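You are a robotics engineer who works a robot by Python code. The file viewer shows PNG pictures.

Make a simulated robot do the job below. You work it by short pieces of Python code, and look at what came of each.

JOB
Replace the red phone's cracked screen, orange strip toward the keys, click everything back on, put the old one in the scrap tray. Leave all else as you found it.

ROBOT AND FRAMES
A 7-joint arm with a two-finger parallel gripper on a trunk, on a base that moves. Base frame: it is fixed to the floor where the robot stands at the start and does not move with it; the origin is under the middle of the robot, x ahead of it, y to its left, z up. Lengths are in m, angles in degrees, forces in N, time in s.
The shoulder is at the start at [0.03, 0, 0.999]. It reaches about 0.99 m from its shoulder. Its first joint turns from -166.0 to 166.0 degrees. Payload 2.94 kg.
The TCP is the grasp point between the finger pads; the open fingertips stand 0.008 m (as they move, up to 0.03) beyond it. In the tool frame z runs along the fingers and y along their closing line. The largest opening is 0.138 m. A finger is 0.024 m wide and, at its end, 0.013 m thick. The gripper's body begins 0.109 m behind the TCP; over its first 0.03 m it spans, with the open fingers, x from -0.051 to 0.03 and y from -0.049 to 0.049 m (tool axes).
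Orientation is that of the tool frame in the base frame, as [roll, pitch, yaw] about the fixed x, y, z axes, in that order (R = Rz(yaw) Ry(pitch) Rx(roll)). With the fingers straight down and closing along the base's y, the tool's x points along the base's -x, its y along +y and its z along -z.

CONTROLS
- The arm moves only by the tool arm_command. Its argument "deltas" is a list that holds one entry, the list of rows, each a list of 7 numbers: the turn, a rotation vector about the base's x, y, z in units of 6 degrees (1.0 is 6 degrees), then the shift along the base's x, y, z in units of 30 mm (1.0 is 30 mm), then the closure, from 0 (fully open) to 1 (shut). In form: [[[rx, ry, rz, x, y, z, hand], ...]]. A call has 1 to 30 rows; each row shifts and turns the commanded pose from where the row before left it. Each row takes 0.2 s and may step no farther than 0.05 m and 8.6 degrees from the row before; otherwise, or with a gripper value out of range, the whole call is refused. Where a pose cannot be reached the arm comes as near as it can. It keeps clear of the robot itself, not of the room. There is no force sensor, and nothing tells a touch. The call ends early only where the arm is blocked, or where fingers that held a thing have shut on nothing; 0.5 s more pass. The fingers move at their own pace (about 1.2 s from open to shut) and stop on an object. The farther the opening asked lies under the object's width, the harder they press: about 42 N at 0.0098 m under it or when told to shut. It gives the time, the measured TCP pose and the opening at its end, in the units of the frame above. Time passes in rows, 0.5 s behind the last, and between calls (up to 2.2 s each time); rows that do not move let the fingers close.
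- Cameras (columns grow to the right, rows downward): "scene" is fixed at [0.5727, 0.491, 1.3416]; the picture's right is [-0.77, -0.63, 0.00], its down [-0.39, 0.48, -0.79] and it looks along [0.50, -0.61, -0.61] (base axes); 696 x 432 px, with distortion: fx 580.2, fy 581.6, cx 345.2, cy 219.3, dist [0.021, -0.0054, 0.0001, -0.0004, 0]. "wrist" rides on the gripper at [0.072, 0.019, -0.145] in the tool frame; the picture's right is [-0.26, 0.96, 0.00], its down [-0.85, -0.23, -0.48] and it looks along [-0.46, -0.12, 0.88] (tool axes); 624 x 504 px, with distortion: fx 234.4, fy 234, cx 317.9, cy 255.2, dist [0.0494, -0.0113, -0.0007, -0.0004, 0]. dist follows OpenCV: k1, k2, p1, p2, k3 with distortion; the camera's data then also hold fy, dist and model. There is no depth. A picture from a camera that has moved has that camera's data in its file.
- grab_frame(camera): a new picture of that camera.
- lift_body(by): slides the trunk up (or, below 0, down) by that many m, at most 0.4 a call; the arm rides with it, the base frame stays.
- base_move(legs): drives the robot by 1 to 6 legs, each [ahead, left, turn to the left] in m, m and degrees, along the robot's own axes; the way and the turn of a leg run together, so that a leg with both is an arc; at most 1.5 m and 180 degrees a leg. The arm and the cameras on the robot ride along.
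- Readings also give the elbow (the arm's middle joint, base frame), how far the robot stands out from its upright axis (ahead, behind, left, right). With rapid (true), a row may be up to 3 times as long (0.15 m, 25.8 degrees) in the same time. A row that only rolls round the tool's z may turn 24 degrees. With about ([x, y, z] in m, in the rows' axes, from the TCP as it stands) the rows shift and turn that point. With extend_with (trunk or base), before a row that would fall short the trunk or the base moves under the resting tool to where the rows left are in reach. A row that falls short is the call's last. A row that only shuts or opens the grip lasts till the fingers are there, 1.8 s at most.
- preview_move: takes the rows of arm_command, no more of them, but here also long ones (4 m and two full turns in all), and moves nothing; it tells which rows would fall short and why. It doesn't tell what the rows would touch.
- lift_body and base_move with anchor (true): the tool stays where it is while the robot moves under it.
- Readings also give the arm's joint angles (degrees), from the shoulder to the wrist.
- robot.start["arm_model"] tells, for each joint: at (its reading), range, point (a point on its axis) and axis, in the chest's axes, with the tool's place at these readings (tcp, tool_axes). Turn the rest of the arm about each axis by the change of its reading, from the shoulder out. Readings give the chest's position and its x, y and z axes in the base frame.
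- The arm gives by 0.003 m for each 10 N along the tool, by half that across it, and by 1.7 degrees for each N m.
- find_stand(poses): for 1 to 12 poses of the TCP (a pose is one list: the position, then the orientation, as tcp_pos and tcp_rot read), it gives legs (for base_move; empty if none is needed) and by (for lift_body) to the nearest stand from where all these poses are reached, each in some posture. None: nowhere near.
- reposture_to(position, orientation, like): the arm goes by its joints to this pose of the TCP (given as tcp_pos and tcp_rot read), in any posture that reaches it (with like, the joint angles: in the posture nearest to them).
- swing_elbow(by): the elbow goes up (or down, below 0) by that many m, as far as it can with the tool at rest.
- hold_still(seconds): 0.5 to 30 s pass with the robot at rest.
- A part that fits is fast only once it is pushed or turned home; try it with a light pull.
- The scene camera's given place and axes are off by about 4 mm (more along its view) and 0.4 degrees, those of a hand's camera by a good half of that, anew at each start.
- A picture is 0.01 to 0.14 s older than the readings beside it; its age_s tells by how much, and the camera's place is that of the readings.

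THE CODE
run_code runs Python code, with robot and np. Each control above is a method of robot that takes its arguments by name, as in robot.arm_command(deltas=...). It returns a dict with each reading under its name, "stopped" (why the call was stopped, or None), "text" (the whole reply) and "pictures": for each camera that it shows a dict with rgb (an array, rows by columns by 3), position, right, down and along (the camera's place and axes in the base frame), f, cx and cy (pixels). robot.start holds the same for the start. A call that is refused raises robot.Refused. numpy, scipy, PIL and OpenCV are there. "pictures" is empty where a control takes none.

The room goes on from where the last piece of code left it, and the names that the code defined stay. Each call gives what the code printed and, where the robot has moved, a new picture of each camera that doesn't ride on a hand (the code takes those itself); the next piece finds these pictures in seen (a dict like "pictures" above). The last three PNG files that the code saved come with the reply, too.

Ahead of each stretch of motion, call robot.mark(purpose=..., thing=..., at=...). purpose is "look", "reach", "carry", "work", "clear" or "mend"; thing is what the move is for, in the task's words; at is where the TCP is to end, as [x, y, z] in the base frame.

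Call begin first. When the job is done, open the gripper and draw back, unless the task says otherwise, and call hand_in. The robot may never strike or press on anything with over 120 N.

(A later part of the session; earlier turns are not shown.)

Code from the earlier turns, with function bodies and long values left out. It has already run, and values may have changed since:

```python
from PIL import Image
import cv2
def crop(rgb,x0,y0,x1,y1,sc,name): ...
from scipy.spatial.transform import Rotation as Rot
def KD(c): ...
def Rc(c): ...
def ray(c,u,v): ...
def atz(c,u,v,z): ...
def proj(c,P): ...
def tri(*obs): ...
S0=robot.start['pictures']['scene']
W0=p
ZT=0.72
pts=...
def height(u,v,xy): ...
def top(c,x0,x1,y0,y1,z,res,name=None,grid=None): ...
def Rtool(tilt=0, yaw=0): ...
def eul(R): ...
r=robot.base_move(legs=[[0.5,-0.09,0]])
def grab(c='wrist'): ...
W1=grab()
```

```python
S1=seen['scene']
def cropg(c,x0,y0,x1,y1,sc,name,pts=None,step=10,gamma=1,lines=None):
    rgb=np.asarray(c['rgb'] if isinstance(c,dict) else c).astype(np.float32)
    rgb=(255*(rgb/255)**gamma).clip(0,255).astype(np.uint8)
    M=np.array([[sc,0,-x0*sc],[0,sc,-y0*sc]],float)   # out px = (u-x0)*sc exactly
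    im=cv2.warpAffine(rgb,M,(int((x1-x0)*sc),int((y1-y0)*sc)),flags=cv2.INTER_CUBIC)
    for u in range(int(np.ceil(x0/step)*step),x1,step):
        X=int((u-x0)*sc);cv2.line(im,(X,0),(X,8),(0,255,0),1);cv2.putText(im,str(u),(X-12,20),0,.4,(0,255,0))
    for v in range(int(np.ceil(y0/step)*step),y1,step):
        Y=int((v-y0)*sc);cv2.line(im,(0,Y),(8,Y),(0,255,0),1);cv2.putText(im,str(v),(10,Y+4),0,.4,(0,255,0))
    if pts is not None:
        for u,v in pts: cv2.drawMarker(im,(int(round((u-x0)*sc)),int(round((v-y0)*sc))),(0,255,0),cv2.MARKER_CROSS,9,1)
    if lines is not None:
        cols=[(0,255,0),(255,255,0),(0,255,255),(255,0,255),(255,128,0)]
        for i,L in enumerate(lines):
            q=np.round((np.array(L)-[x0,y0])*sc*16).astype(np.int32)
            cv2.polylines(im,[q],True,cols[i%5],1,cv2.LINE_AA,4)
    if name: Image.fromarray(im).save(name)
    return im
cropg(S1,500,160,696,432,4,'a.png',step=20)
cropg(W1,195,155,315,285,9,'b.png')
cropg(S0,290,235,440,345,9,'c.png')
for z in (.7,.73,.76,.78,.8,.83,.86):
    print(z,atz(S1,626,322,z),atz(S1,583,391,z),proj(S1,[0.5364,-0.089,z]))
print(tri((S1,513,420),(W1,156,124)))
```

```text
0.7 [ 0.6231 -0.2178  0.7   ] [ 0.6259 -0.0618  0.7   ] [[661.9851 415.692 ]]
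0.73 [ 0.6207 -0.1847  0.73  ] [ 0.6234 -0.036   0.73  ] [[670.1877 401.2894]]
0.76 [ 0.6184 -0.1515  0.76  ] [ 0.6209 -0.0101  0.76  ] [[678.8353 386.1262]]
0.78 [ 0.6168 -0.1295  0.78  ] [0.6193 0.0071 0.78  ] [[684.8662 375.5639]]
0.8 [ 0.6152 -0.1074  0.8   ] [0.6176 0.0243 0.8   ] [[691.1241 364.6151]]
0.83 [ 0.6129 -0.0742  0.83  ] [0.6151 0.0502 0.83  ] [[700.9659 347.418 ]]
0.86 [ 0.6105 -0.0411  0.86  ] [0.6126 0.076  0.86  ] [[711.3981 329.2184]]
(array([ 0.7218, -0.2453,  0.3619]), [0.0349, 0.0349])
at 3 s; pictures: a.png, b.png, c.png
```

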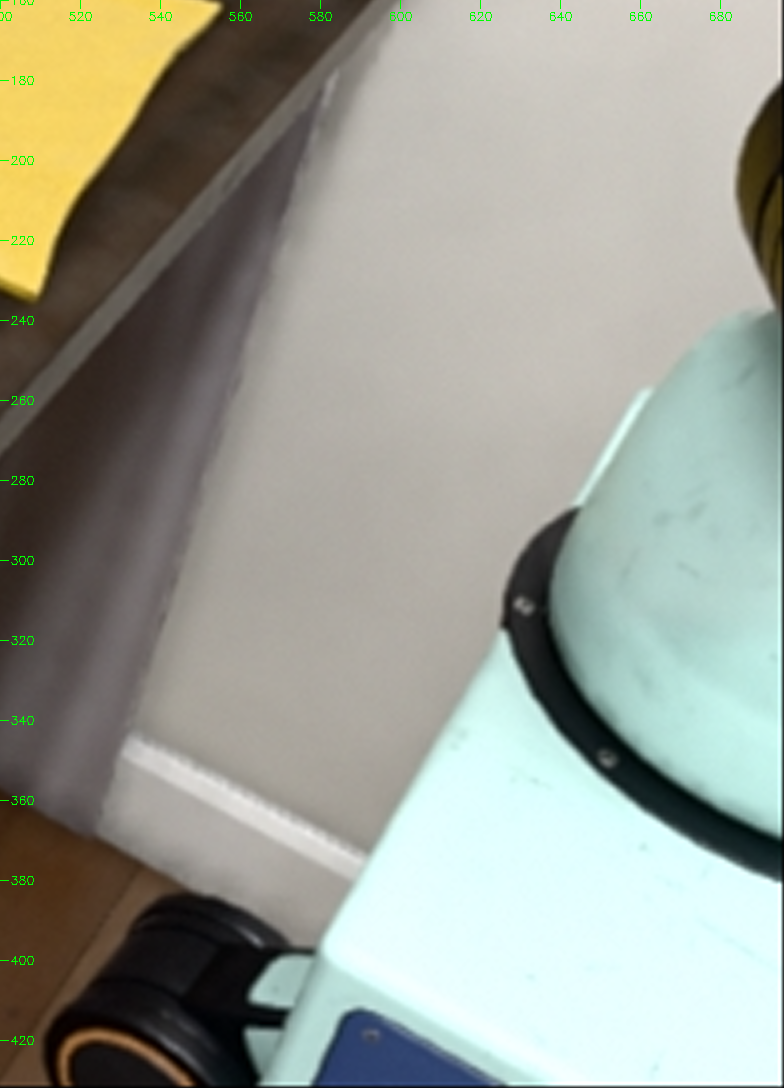

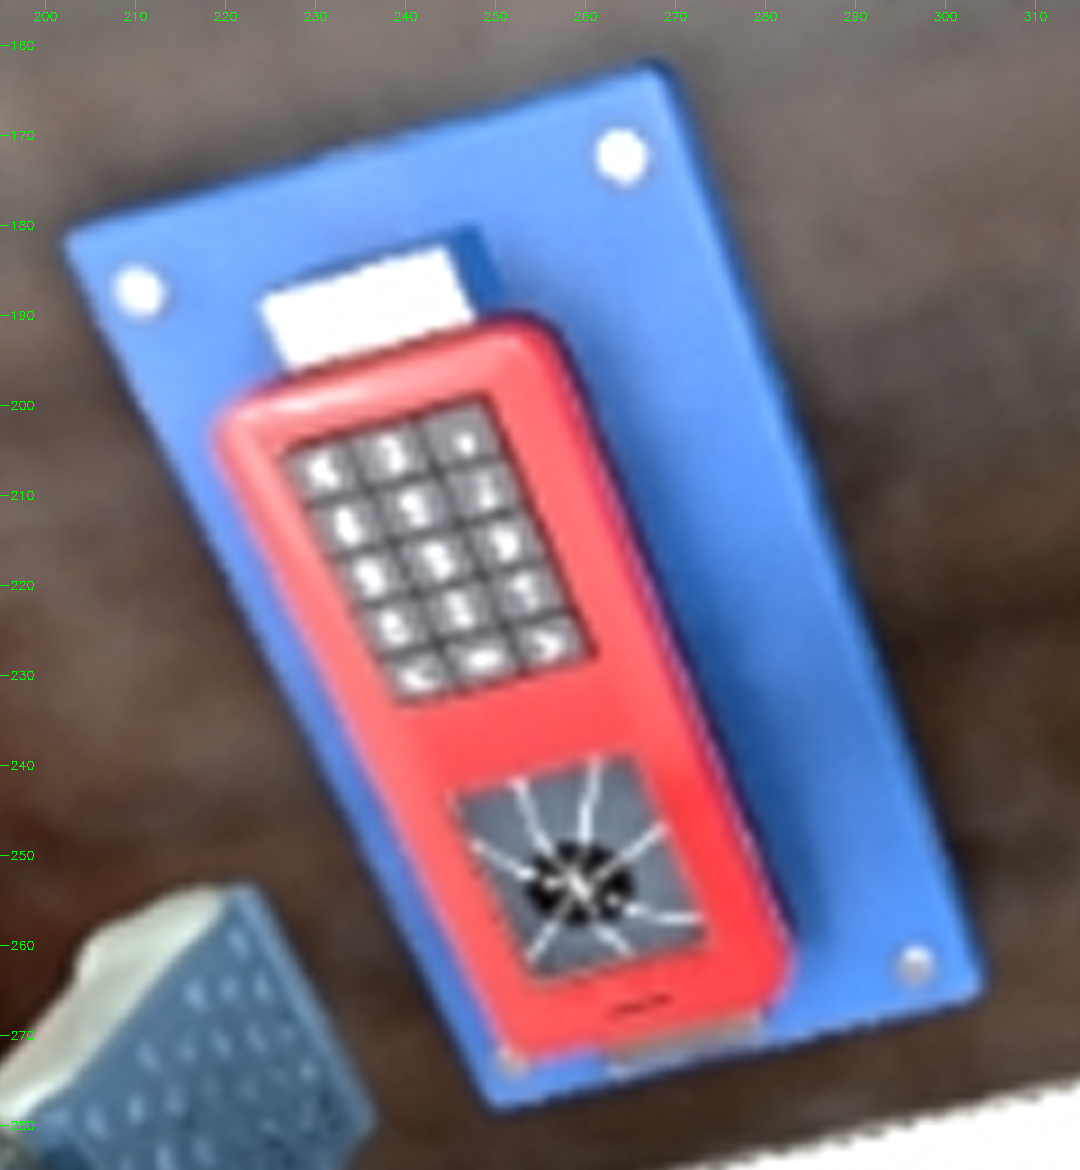

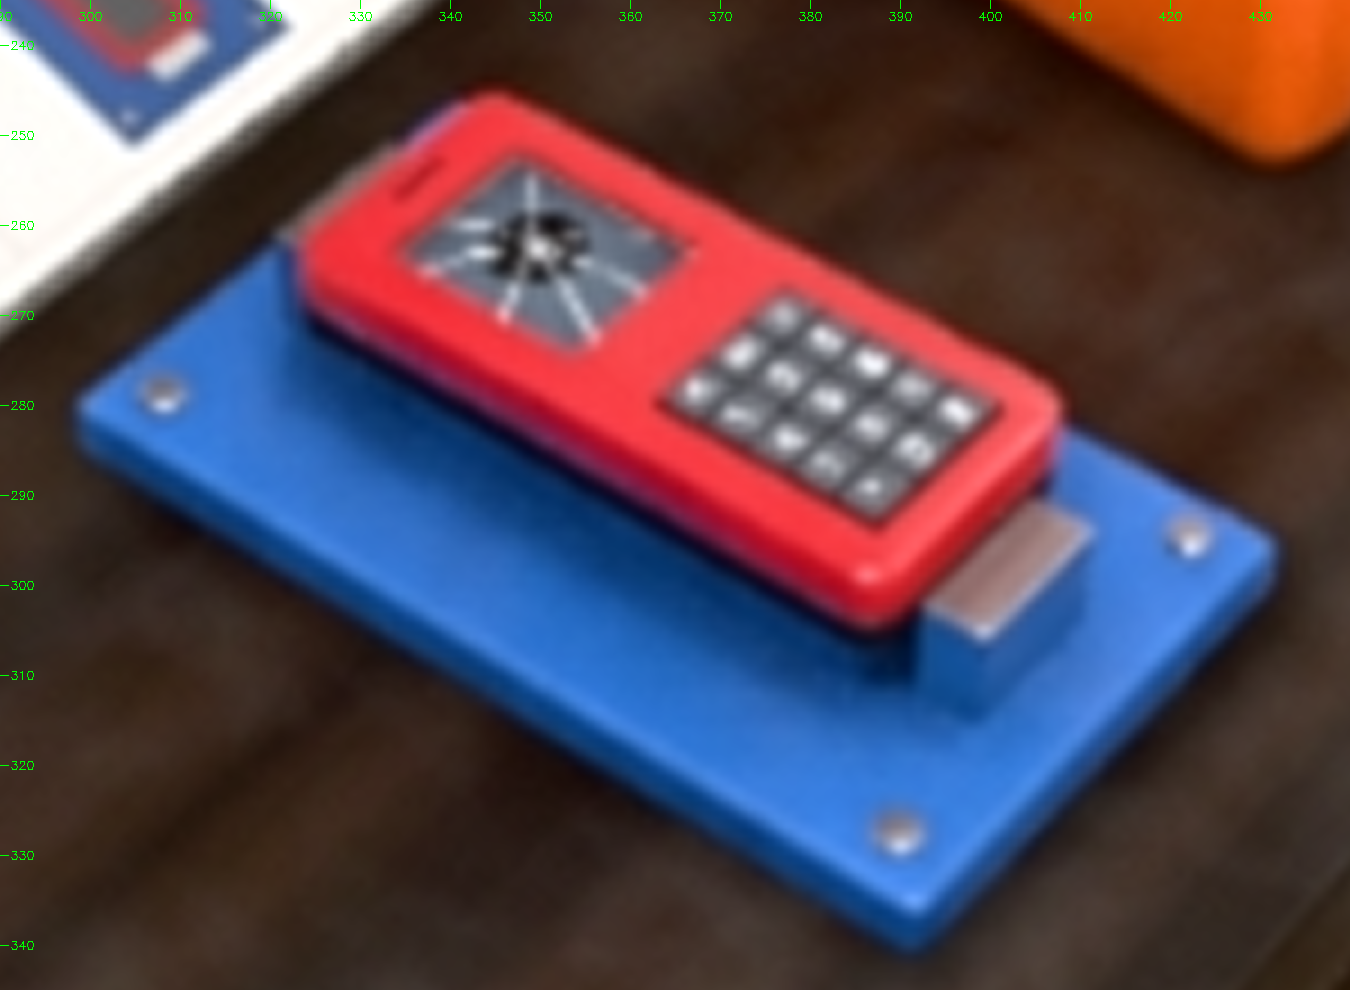

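```python
fS={'sNL':(389.8,327.2),'sNR':(422.0,294.4),'sFL':(308.0,278.4),'crack':(349.7,262.5),'kNL':(387.5,293.5),'kNR':(401.8,280.0),'kFL':(362.6,279.4),'kFR':(377.3,266.8),'wNL':(354.0,274.8),'wNR':(367.5,262.5),'wFL':(333.7,263.2),'wFR':(348.0,251.7),'ear':(336.6,255.0),'cNL':(399.3,306.0),'cNR':(411.7,294.0)}
f1={'sNL':(264.1,172.3),'sNR':(210.5,187.3),'sFL':(296.6,262.2),'crack':(259.3,253.2),'kNL':(249.0,198.5),'kNR':(226.0,204.7),'kFL':(261.3,228.0),'kFR':(239.4,233.7),'wNL':(265.2,238.7),'wNR':(245.0,243.5),'wFL':(273.8,259.6),'wFR':(254.5,264.3),'ear':(266.0,266.7),'cNL':(244.6,182.2),'cNR':(223.6,188.2)}
for k in fS: print(k,*tri((S0,*fS[k]),(W1,*f1[k])))
print(tri((S0,204,336),(W1,399,258)),tri((S0,341,231),(W1,239,293)))
print('table corner',atz(W1,390,88,ZT))
def cur():
    r=robot.grab_frame(camera='wrist');return r
print(cur().keys())
st=r
P0=np.array(st['tcp_pos']);R0=Rot.from_euler('xyz',st['tcp_rot'],degrees=True).as_matrix()
for t in (10,14,18,22,26,30):
    R=Rtool(t);tip=np.array([1.46-(0.67-0.5066),-0.076,0.74]);P=tip-R[:,2]*0.026
    rv=Rot.from_matrix(R@R0.T).as_rotvec(degrees=True)
    q=robot.preview_move(deltas=[[list(rv/6)+list((P-P0)/0.03)+[0.5]]]);print(t,q['text'])
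```

```text
sNL [0.855  0.0455 0.7519] [0.0046, 0.0046]
sNR [ 0.8535 -0.0288  0.7578] [0.0045, 0.0045]
sFL [1.0067 0.0406 0.7419] [0.0057, 0.0057]
crack [0.9586 0.0016 0.7755] [0.0055, 0.0055]
kNL [0.8765 0.0234 0.784 ] [0.0047, 0.0047]
kNR [ 0.8749 -0.0062  0.7885] [0.0041, 0.0041]
kFL [0.9195 0.022  0.7818] [0.0051, 0.0051]
kFR [ 0.9177 -0.0085  0.7854] [0.0046, 0.0046]
wNL [0.9375 0.0191 0.7772] [0.0048, 0.0048]
wNR [ 0.9345 -0.0082  0.7835] [0.0049, 0.0049]
wFL [0.9753 0.0178 0.7751] [0.0057, 0.0057]
wFR [ 0.9723 -0.0108  0.78  ] [0.0053, 0.0053]
ear [0.9835 0.002  0.7755] [0.0054, 0.0054]
cNL [0.8576 0.0222 0.7721] [0.0044, 0.0044]
cNR [ 0.8572 -0.0062  0.7733] [0.0042, 0.0042]
(array([1.0466, 0.2079, 0.7351]), [0.004, 0.004]) (array([ 1.0447, -0.0825,  0.7358]), [0.006, 0.006])
table corner [0.8037 0.2232 0.72  ]
dict_keys(['stopped', 'text', 'taken', 'pictures'])
10 every row is in reach
14 every row is in reach
18 every row is in reach
22 every row is in reach
26 every row is in reach
30 every row is in reach
at 3 s; pictures: scene
```

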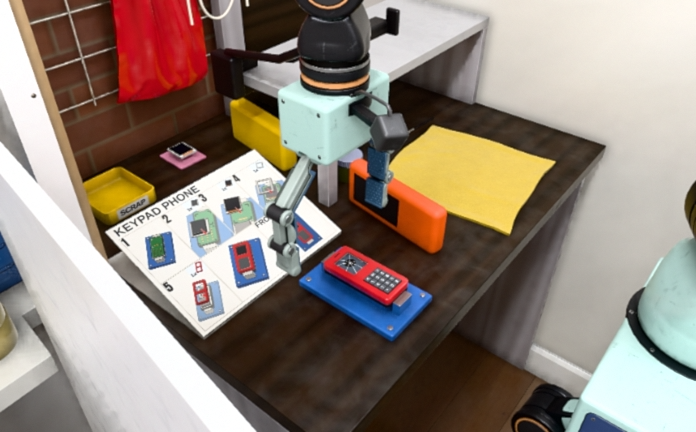

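```python
def prev(wps,P0,R0,dx=0):
    rows=[]
    for P,R in wps:
        P=np.array(P,float)-[dx,0,0]
        rv=Rot.from_matrix(R@R0.T).as_rotvec(degrees=True)
        rows.append(list(rv/6)+list((P-P0)/0.03)+[0.5]);P0,R0=P,R
    return robot.preview_move(deltas=[rows])['text']
for xr in (0.62,0.64,0.66,0.675):
    dx=xr-0.5066
    print(xr,prev([([0.94,-0.005,0.86],Rtool()),([0.94,-0.005,0.775],Rtool()),([0.94,0.15,0.83],Rtool()),([0.94,0.15,0.74],Rtool()),([0.98,0.08,0.74],Rtool())],P0,R0,dx))
    for t in (0,4,8,12,16,20,24):
        R=Rtool(t);P=np.array([1.46,-0.076,0.74])-R[:,2]*0.026
        print('   ',t,prev([(P,R),(P+[0,0,0.04],R)],P0,R0,dx)[:150])
```

```text
0.62 every row is in reach
    0 would fall short: row 1, 2 (row 1: the arm is stretched; short by 0.118 m and 0.0 degrees; no clear posture reaches the last pose from here; it does w
    4 would fall short: row 1, 2 (row 1: the arm is stretched; short by 0.098 m and 1.0 degrees; no clear posture reaches the last pose from here; it does w
    8 would fall short: row 1, 2 (row 1: the arm is stretched; short by 0.074 m and 1.0 degrees; no clear posture reaches the last pose from here; it does w
    12 would fall short: row 1, 2 (row 1: the arm is stretched; short by 0.048 m and 1.0 degrees; no clear posture reaches the last pose from here; it does w
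    16 would fall short: row 1, 2 (row 1: the arm is stretched; short by 0.022 m and 1.0 degrees; no clear posture reaches the last pose from here; it does w
    20 every row is in reach
    24 every row is in reach
0.64 every row is in reach
    0 would fall short: row 1, 2 (row 1: the arm is stretched; short by 0.095 m and 0.0 degrees; no clear posture reaches the last pose from here; it does w
    4 would fall short: row 1, 2 (row 1: the arm is stretched; short by 0.073 m and 0.0 degrees; no clear posture reaches the last pose from here; it does w
    8 would fall short: row 1, 2 (row 1: the arm is stretched; short by 0.049 m and 1.0 degrees; no clear posture reaches the last pose from here; it does w
    12 would fall short: row 1, 2 (row 1: the arm is stretched; short by 0.022 m and 0.0 degrees; no clear posture reaches the last pose from here; it does w
    16 every row is in reach
    20 every row is in reach
    24 every row is in reach
0.66 every row is in reach
    0 would fall short: row 1, 2 (row 1: the arm is stretched; short by 0.072 m and 0.0 degrees; no clear posture reaches the last pose from here; it does w
    4 would fall short: row 1, 2 (row 1: the arm is stretched; short by 0.047 m and 0.0 degrees; no clear posture reaches the last pose from here; it does w
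    8 would fall short: row 1, 2 (row 1: the arm is stretched; short by 0.022 m and 0.0 degrees; no clear posture reaches the last pose from here; it does w
    12 every row is in reach
    16 every row is in reach
    20 every row is in reach
    24 every row is in reach
0.675 would fall short: row 2 (row 2: joint 4 at its end (1 is at the shoulder); short by 0.043 m and 0.0 degrees; another posture of the arm reaches the last pose; with extend_with the robot looks for a place from which the rows are in reach)
    0 would fall short: row 1, 2 (row 1: the arm is stretched; short by 0.054 m and 0.0 degrees; no clear posture reaches the last pose from here; it does w
    4 would fall short: row 1, 2 (row 1: the arm is stretched; short by 0.029 m and 0.0 degrees; no clear posture reaches the last pose from here; it does w
    8 would fall short: row 2 (row 2: the arm is stretched; short by 0.04 m and 0.0 degrees; the last pose is in reach with the trunk moved by 0.05 m; with 
    12 every row is in reach
    16 every row is in reach
    20 every row is in reach
    24 every row is in reach
at 3 s; pictures: scene
```

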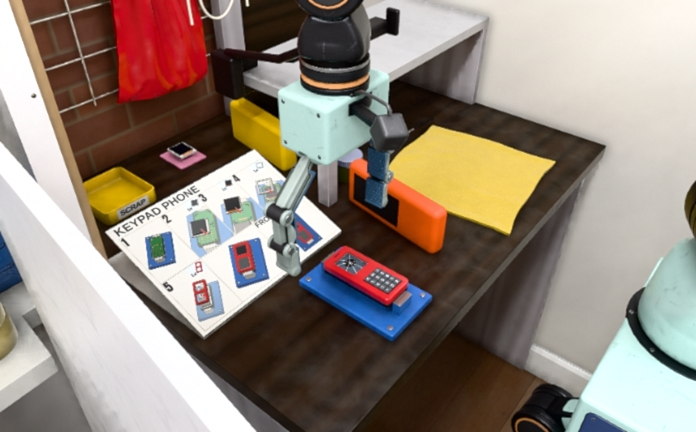

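```python
LOG=[]
CP=np.array([0.8912,0.1070,0.9383]);CR=Rtool();CG=0.0
def g(w): return float(np.clip(1-w/0.138,0,1))
def plan(wps,v=0.035,w=6.0,grip=None,nmin=1,ease=True,round_=0.0):
    # wps: list of (P,R); polyline with rounded corners, eased
    Ps=[CP]+[np.array(a,float) for a,b in wps];Rs=[CR]
    for a,b in wps: Rs.append(Rs[-1] if b is None else b)
    X=np.array([np.r_[P,Rot.from_matrix(R@CR.T).as_rotvec(degrees=True)*v/w] for P,R in zip(Ps,Rs)])
    D=[X[0]]
    for i in range(1,len(X)-1):
        a=X[i-1]-X[i];b=X[i+1]-X[i];la,lb=np.linalg.norm(a),np.linalg.norm(b)
        A=X[i]+a/la*min(round_,la*.5);B=X[i]+b/lb*min(round_,lb*.5)
        for t in np.linspace(0,1,12): D.append((1-t)**2*A+2*t*(1-t)*X[i]+t*t*B)
    D.append(X[-1]);D=np.array(D)
    d=np.diff(D,axis=0);s=np.r_[0,np.cumsum(np.maximum(np.linalg.norm(d[:,:3],axis=1),np.linalg.norm(d[:,3:],axis=1))+1e-12)]
    n=max(nmin,int(np.ceil(s[-1]/v))+(1 if ease and s[-1]>1.5*v else 0))
    wt=np.ones(n)
    if ease and n>=3: wt[0]=.6;wt[-1]=.45
    ss=np.r_[0,np.cumsum(wt)]/wt.sum()*s[-1]
    Y=np.array([np.interp(ss,s,D[:,k]) for k in range(6)]).T
    rows=[];G=CG if grip is None else grip
    for i in range(n):
        Ra=Rot.from_rotvec(Y[i,3:]*w/v,degrees=True);Rb=Rot.from_rotvec(Y[i+1,3:]*w/v,degrees=True)
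        rows.append([float(a) for a in np.r_[(Rb*Ra.inv()).as_rotvec(degrees=True)/6,(Y[i+1,:3]-Y[i,:3])/.03,G]])
    return rows,Ps[-1],Rs[-1],G
def send(rows,P,R,G):
    global CP,CR,CG,st
    r=robot.arm_command(deltas=[rows]);CP,CR,CG=P.copy(),R.copy(),G;st=r
    print('t',r['time'],'cmd',CP,'meas',r['tcp_pos'],r['tcp_rot'],'open',r['opening'],'stopped',r['stopped'],'q',r['joint angles'])
    return r
def go(wps,**k): return send(*plan(wps,**k))
def grip(G,n=1): return send([[0,0,0,0,0,0,G]]*n,CP,CR,G)
V={}
def snap(name,show='a.png'):
    c=grab();c=dict(c);c['cmdP']=CP.copy();c['cmdR']=CR.copy();c['st']={k:v for k,v in st.items() if k!='pictures'};V[name]=c
    if show: crop(c['rgb'],0,0,624,420,2,show)
    return c
W1=dict(W1);W1['cmdP']=CP.copy();W1['cmdR']=CR.copy();W1['st']=st;V['1']=W1
robot.mark(purpose='reach',thing="red phone's cover",at=[0.94,-0.003,0.865])
r=go([([0.94,-0.003,0.865],None)],grip=g(0.082))
print(r['text'],r['pictures'].keys())
c=snap('2');_=cropg(c,230,110,410,330,6,'b.png')
```

```text
t 4.8 cmd [ 0.94  -0.003  0.865] meas [0.9408, -0.0036, 0.8652] [179.9, -0.1, -179.9] open 0.0815 stopped None q [-15.1, 14.9, -3.6, 115.6, 1.4, 49.6, 10.7]
time: 4.8
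tcp_pos: [0.9408, -0.0036, 0.8652]
tcp_rot: [179.9, -0.1, -179.9]
opening: 0.0815
joint angles: [-15.1, 14.9, -3.6, 115.6, 1.4, 49.6, 10.7]
elbow: [0.6573, -0.0584, 1.3375]
joints allow a turn about the tool's z of: [210.0, -240.0]
trunk travel left (down, up): [-0.219, 0.235]
robot x, y, heading: [0.5071, -0.088, -0.2]
stands out: [0.486, 0.283, 0.283, 0.283]
chest position: [0.5069, -0.0891, 0.9989]
chest axes: [[1.0, 0.0, 0.0], [0.0, 1.0, 0.0], [0.0, 0.0, 1.0]] dict_keys([])
at 5 s; pictures: scene, a.png, b.png
```

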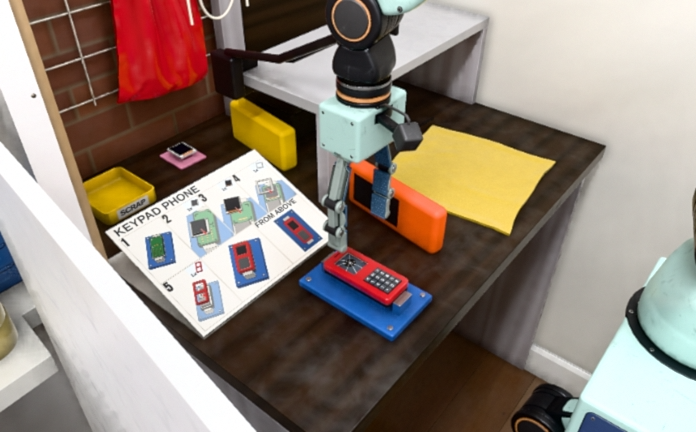

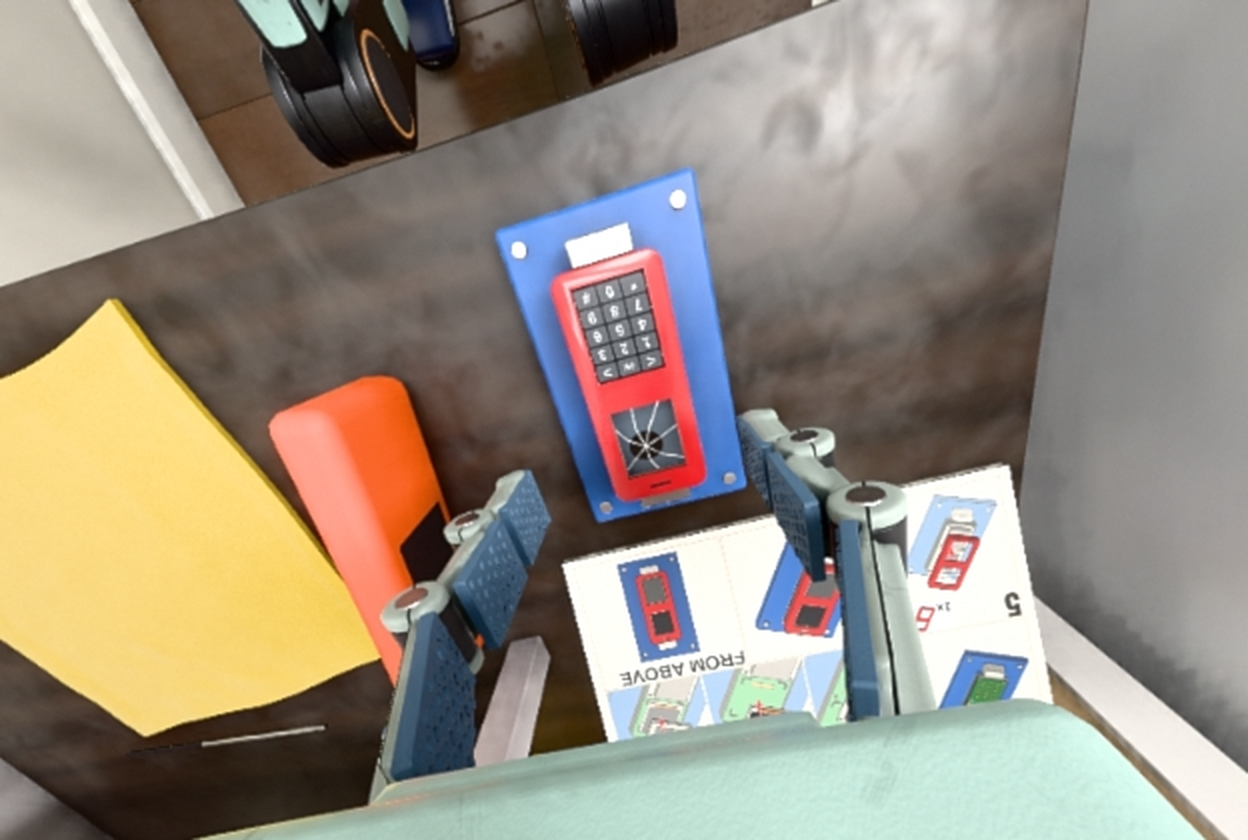

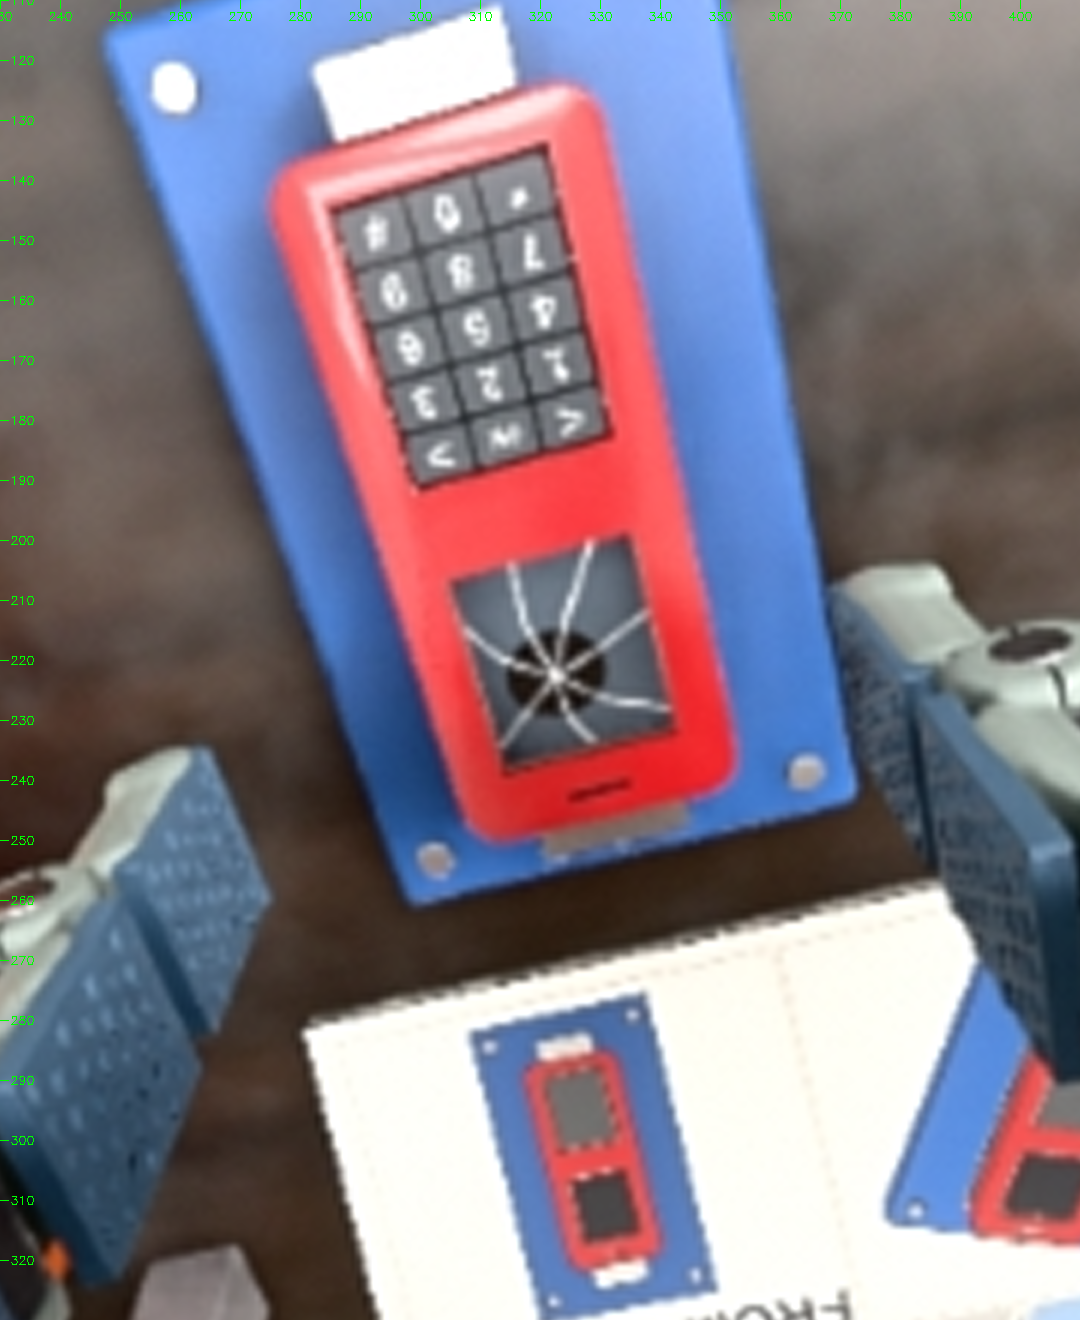

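```python
c2=V['2']
def blob(c,u,v,r=6,ch=lambda a:a[...,0]):
    a=ch(np.asarray(c['rgb']).astype(float))
    for it in range(3):
        Y,X=np.mgrid[int(v)-r:int(v)+r+2,int(u)-r:int(u)+r+2];d=np.hypot(X-u,Y-v)
        A=a[Y,X];bg=np.median(A[(d>r-1)&(d<=r)]);fg=np.median(A[d<2]);w=np.clip((A-bg)/(fg-bg)*1.6-.3,0,1)*(d<=r)
        u,v=(w*X).sum()/w.sum(),(w*Y).sum()/w.sum()
    return round(u,2),round(v,2)
f2={'sNL':blob(c2,339,100,7),'sNR':blob(c2,259,124.5,7),'sFL':blob(c2,364.3,238.6,5),'crack':(322.7,222.6),'kNL':(321.3,133.8),'kNR':(284.6,144.6),'kFL':(332.0,182.7),'kFR':(299.3,191.8),'wNL':(335.2,198.6),'wNR':(304.8,206.8),'wFL':(342.8,231.6),'wFR':(313.8,239.0),'ear':(329.8,241.6),'cNL':(313.6,110.9),'cNR':(282.0,120.6)}
f1['sNL']=blob(W1,*f1['sNL']);f1['sNR']=blob(W1,*f1['sNR'],5);f1['sFL']=blob(W1,*f1['sFL'],4)
for k in f2: print(k,f2[k],*tri((c2,*f2[k]),(W1,*f1[k])))
print(tri((c2,280.3,281.3),(W1,239,293)),tri((c2,504,232.5),(W1,399,258)))
for k,c in V.items():
    R=Rot.from_euler('xyz',c['st']['tcp_rot'],degrees=True).as_matrix()
    print(k,R.T@(c['position']-c['st']['tcp_pos']),(R.T@Rc(c)).T.ravel())
for i in range(3):
    c=grab();print(c['position'],c['along'],np.abs(c['rgb'].astype(int)-c2['rgb']).mean())
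_=cropg(c2,235,190,405,290,8,'a.png')
_=cropg(seen['scene'],310,150,410,260,9,'b.png')
```

```text
sNL (np.float64(338.56), np.float64(99.05)) [0.8518 0.0412 0.7468] [0.0001, 0.0001]
sNR (np.float64(258.92), np.float64(124.59)) [ 0.8516 -0.0372  0.7483] [0.0001, 0.0001]
sFL (np.float64(364.37), np.float64(238.56)) [0.9973 0.0408 0.7479] [0.0003, 0.0003]
crack (322.7, 222.6) [ 0.9539 -0.001   0.7746] [0.0, 0.0]
kNL (321.3, 133.8) [0.8738 0.0185 0.7788] [0.0001, 0.0001]
kNR (284.6, 144.6) [ 0.8738 -0.0151  0.7759] [0.0004, 0.0004]
kFL (332.0, 182.7) [0.9162 0.018  0.7779] [0.0002, 0.0002]
kFR (299.3, 191.8) [ 0.9163 -0.0148  0.7775] [0.0002, 0.0002]
wNL (335.2, 198.6) [0.9319 0.0176 0.7792] [0.0006, 0.0006]
wNR (304.8, 206.8) [ 0.9325 -0.014   0.7765] [0.0004, 0.0004]
wFL (342.8, 231.6) [0.9678 0.0173 0.7788] [0.0, 0.0]
wFR (313.8, 239.0) [ 0.9698 -0.0152  0.7747] [0.0001, 0.0001]
ear (329.8, 241.6) [0.9765 0.0012 0.7776] [0.0004, 0.0004]
cNL (313.6, 110.9) [0.8553 0.0165 0.764 ] [0.0001, 0.0001]
cNR (282.0, 120.6) [ 0.8551 -0.0126  0.7659] [0.0, 0.0]
(array([ 1.0379, -0.0837,  0.7356]), [0.0005, 0.0005]) (array([1.0383, 0.2055, 0.7399]), [0.0005, 0.0005])
1 [ 0.0714  0.0191 -0.1439] [-0.264   0.9645  0.0003 -0.8482 -0.232  -0.4761 -0.4591 -0.1259  0.8794]
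2 [ 0.073   0.0205 -0.144 ] [-0.263   0.9647 -0.0007 -0.848  -0.2314 -0.4768 -0.4602 -0.1248  0.879 ]
[0.868  0.0165 1.0094] [ 0.4589 -0.1225 -0.88  ] 1.4014953025369692
[0.868  0.0165 1.0094] [ 0.4589 -0.1225 -0.88  ] 10.196490045448378
[0.868  0.0165 1.0094] [ 0.4589 -0.1225 -0.88  ] 1.6086436711436711
at 5 s; pictures: a.png, b.png
```

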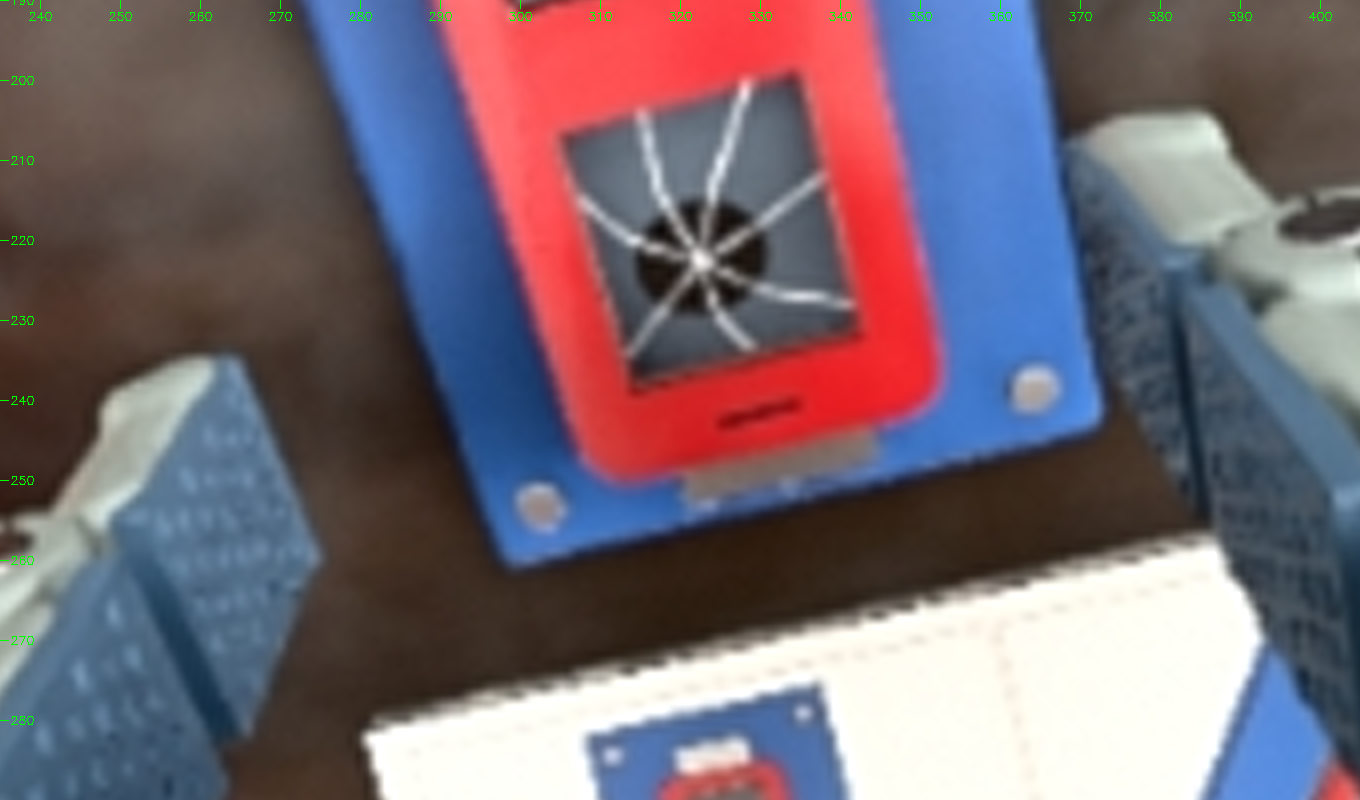

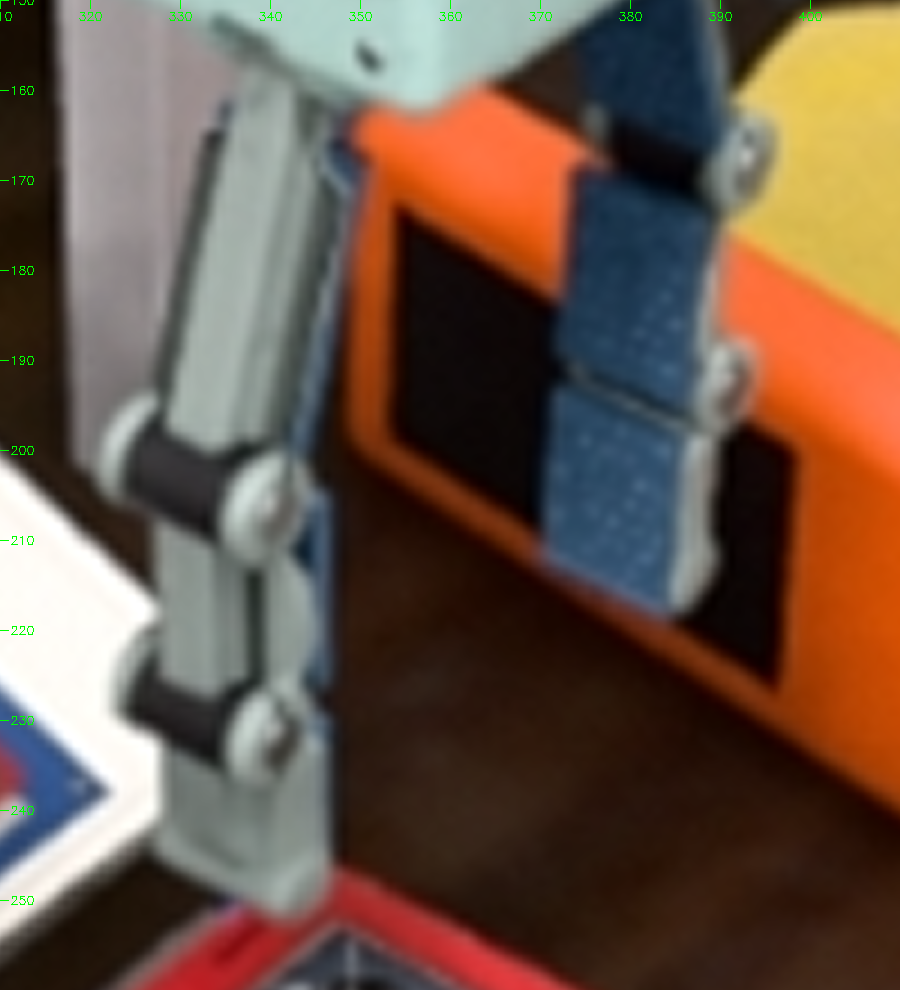

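```python
from scipy.optimize import least_squares
def nrm(v): return np.array(v)/np.linalg.norm(v)
MP=np.array([0.072,0.0194,-0.145])
al=nrm([-0.4598,-0.1255,0.8791]);ri=nrm([-0.2633,0.9647,0]);ri=nrm(ri-al*(al@ri));MR=np.array([ri,np.cross(al,ri),al]).T
def mk(c,P,R):
    d=dict(c);d['position']=np.array(P,float);d['right'],d['down'],d['along']=R.T;return d
def toolcam(c): return mk(c,MP,MR)
T=toolcam(c2)
for z in (0.02,0.022,0.024,0.026,0.028):
    a,b,d=atz(T,264.8,234.3,z),atz(T,368.3,208,z),atz(T,275.3,260,z);print(z,a,b,d,b[1]-a[1],a[0]-d[0])
_=cropg(W0,190,190,460,320,5,'a.png')
S2=seen['scene']
P3={k:tri((c2,*f2[k]),(W1,*f1[k]))[0] for k in f2}
obs=[(P3[k],fS[k]) for k in P3]+[([1.0379,-0.0837,0.738],(341,231)),([1.0383,0.2055,0.738],(204,336))]
obs+=[(np.array([0.9404-.012,-0.0032-.04075,0.865-.024]),(383.8,218.8)),(np.array([0.9404+.012,-0.0032-.04075,0.865-.024]),(369.7,212.0))]*3
def sc(x): return mk(S0,S0['position']+x[:3],Rot.from_rotvec(x[3:6]).as_matrix()@Rc(S0))
def res(x):
    c=sc(x);return np.r_[np.concatenate([(proj(c,P)[0]-uv)/1.0 for P,uv in obs]),x[:3]/0.005,x[3:]/np.radians(.4)]
o=least_squares(res,np.zeros(6));print(o.x[:3],np.degrees(o.x[3:]),np.round(o.fun,1));SC=sc(o.x)
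ZT=0.737
for k,(u,v,z) in pts.items(): print(k,atz(SC,u,v,z+0.017))
_=top(c2,0.835,1.015,-0.06,0.06,0.777,0.00016,'b.png',0.01)
```

```text
0.02 [ 0.0138 -0.0384  0.02  ] [0.0135 0.041  0.02  ] [-0.0095 -0.0385  0.02  ] 0.07937548938129349 0.02333482957031953
0.022 [ 0.0131 -0.0391  0.022 ] [0.0127 0.0413 0.022 ] [-0.0105 -0.0392  0.022 ] 0.08033761652530916 0.023617675989353708
0.024 [ 0.0124 -0.0398  0.024 ] [0.012  0.0415 0.024 ] [-0.0115 -0.0399  0.024 ] 0.08129974366932485 0.02390052240838788
0.026 [ 0.0117 -0.0405  0.026 ] [0.0113 0.0418 0.026 ] [-0.0125 -0.0406  0.026 ] 0.08226187081334052 0.024183368827422072
0.028 [ 0.011  -0.0412  0.028 ] [0.0106 0.042  0.028 ] [-0.0135 -0.0413  0.028 ] 0.0832239979573562 0.02446621524645623
[-0.0027 -0.0029 -0.0023] [-0.0844  0.2606 -0.3488] [-0.2 -0.3 -0.1 -0.7  0.8 -0.2  0.3 -0.1 -0.1 -0.4 -0.4  1.1  0.1  0.
 -0.6  0.3  0.  -1.2 -0.2  0.5  0.8 -0.4 -0.4  1.   0.4  0.  -0.5  0.2
 -0.6 -0.6  0.2 -0.3 -0.5  0.9  0.1 -0.   0.5  0.1  0.1 -0.   0.5  0.1
  0.1 -0.   0.5  0.1 -0.5 -0.6 -0.5 -0.2  0.7 -0.9]
tablecorner [0.7951 0.1935 0.737 ]
table left edge [1.0754 0.2236 0.737 ]
jigFL [1.0067 0.0521 0.745 ]
jigNL [0.8411 0.0507 0.745 ]
jigNR [ 0.8395 -0.0453  0.745 ]
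phoneFL [0.9826 0.0275 0.777 ]
phoneFR [ 0.9834 -0.0259  0.777 ]
phoneNL [0.8644 0.03   0.777 ]
phoneNR [ 0.8663 -0.0251  0.777 ]
newscr [ 1.4135 -0.0615  0.757 ]
padL [ 1.4589 -0.0378  0.737 ]
padN [ 1.3857 -0.034   0.737 ]
padR [ 1.3844 -0.0946  0.737 ]
tray [1.3784 0.0996 0.767 ]
trayN [1.3431 0.1485 0.737 ]
trayR [1.335  0.0594 0.737 ]
sheetNL [1.0371 0.2059 0.737 ]
sheetNR [ 1.0353 -0.0798  0.737 ]
post [ 1.0994 -0.1225  0.737 ]
orangeN [ 0.8922 -0.1332  0.737 ]
orangeF [ 1.0767 -0.1525  0.737 ]
yellowN [ 1.2332 -0.1551  0.737 ]
yellowF [ 1.3999 -0.1763  0.737 ]
wall [ 1.4979 -0.0695  0.737 ]
wall2 [ 1.4904 -0.2356  0.737 ]
clothN [ 0.8188 -0.2505  0.737 ]
sheetFLfoot [1.2732 0.1961 0.737 ]
at 5 s; pictures: a.png, b.png
```

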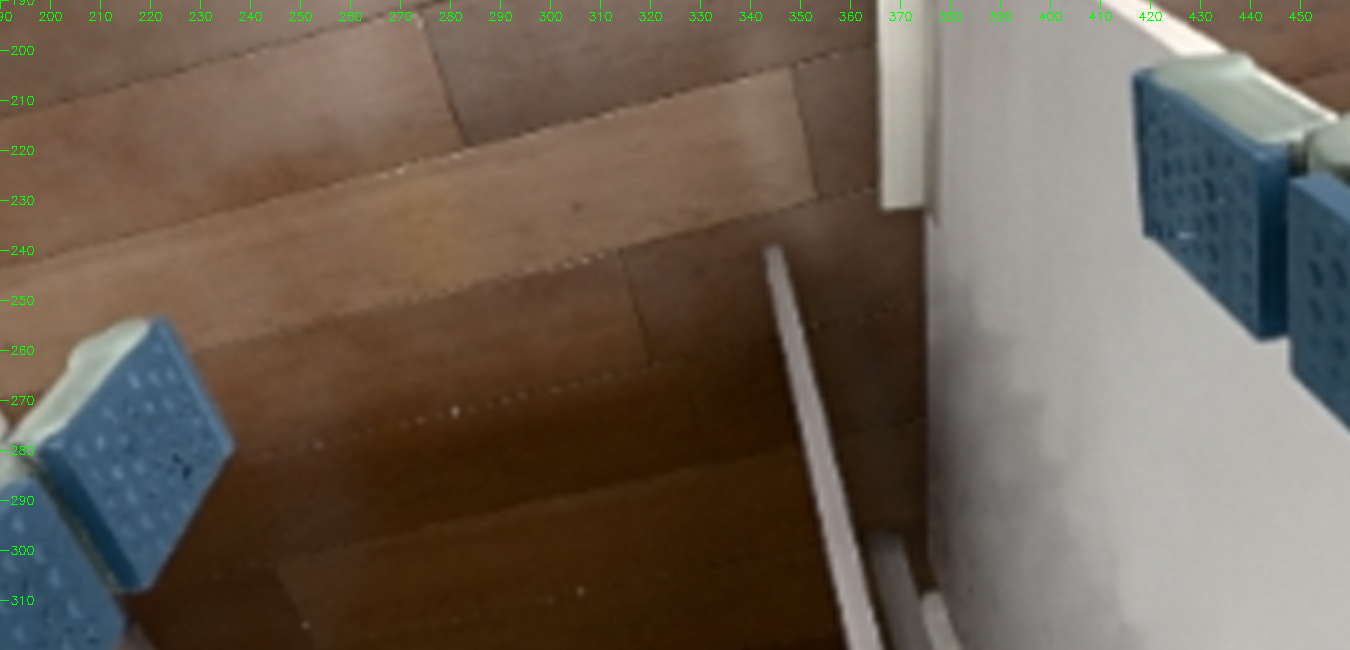

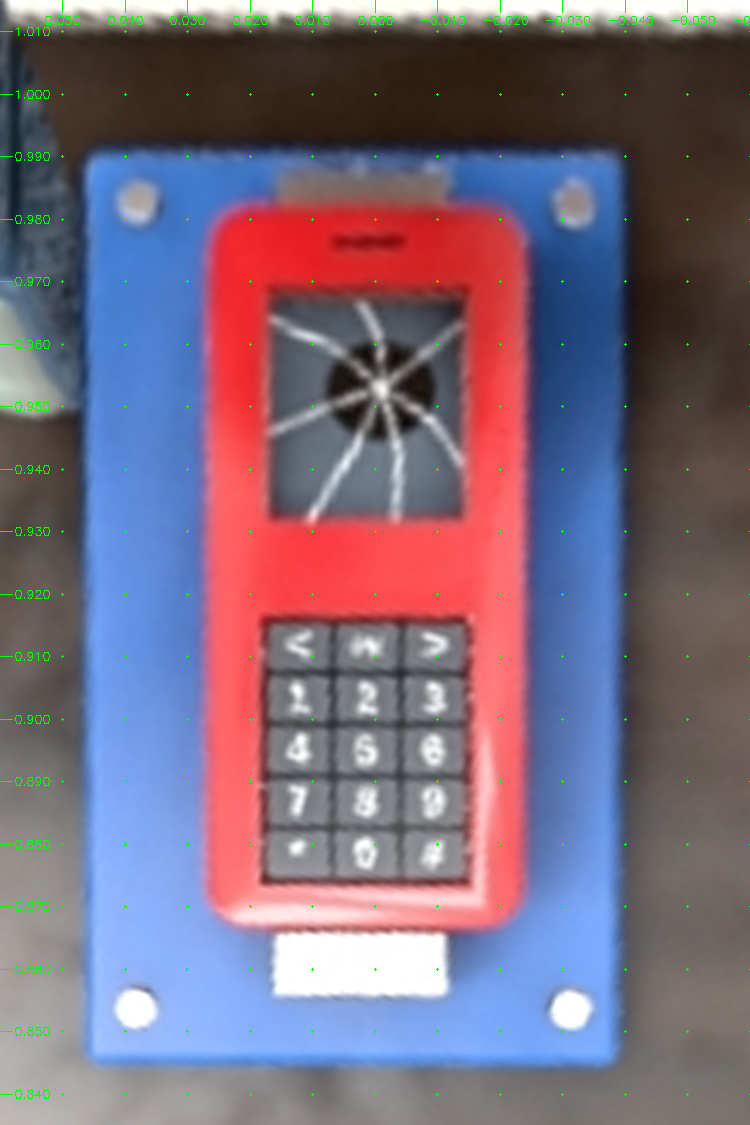

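```python
robot.mark(purpose='reach',thing="red phone's cover",at=[0.9245,0.0005,0.7995])
r=go([([0.9245,0.0005,0.822],None),([0.9245,0.0005,0.7995],None)],v=0.016,grip=g(0.066),round_=0.02)
def snap(name,show='a.png',n=4):
    cs=[grab() for i in range(n)];c=dict(cs[0])
    sh=[cv2.Laplacian(cv2.GaussianBlur(cv2.cvtColor(np.asarray(a['rgb']).astype(np.uint8),cv2.COLOR_RGB2GRAY).astype(float),(0,0),.7),cv2.CV_64F).std()/a['rgb'].mean() for a in cs]
    c['rgb']=np.mean([a['rgb'] for a,s_ in zip(cs,sh) if s_>0.93*max(sh)],0).round().astype(np.uint8)
    c['cmdP']=CP.copy();c['cmdR']=CR.copy();c['st']={k:v for k,v in st.items() if k!='pictures'};V[name]=c
    if show: crop(c['rgb'],0,0,624,420,2,show)
    print('cam-cmd',c['position']-(CP+CR@MP),Rot.from_matrix(Rc(c)@(CR@MR).T).as_rotvec(degrees=True))
    return c
def scene(n=4):
    d=dict(SC);d['rgb']=np.mean([grab('scene')['rgb'] for i in range(n)],0).round().astype(np.uint8);return d
c3=snap('3');_=cropg(c3,240,100,410,310,6,'b.png')
S3=scene();_=cropg(S3,300,225,430,325,10,'c.png')
```

```text
t 6.4 cmd [0.9245 0.0005 0.7995] meas [0.9255, -0.0002, 0.7987] [179.9, -0.1, -179.9] open 0.0656 stopped None q [-15.5, 20.2, -3.0, 121.6, 1.8, 38.3, 11.2]
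cam-cmd [0.0006 0.0003 0.0015] [0.0749 0.1037 0.1952]
at 6 s; pictures: scene, a.png, b.png, c.png
```

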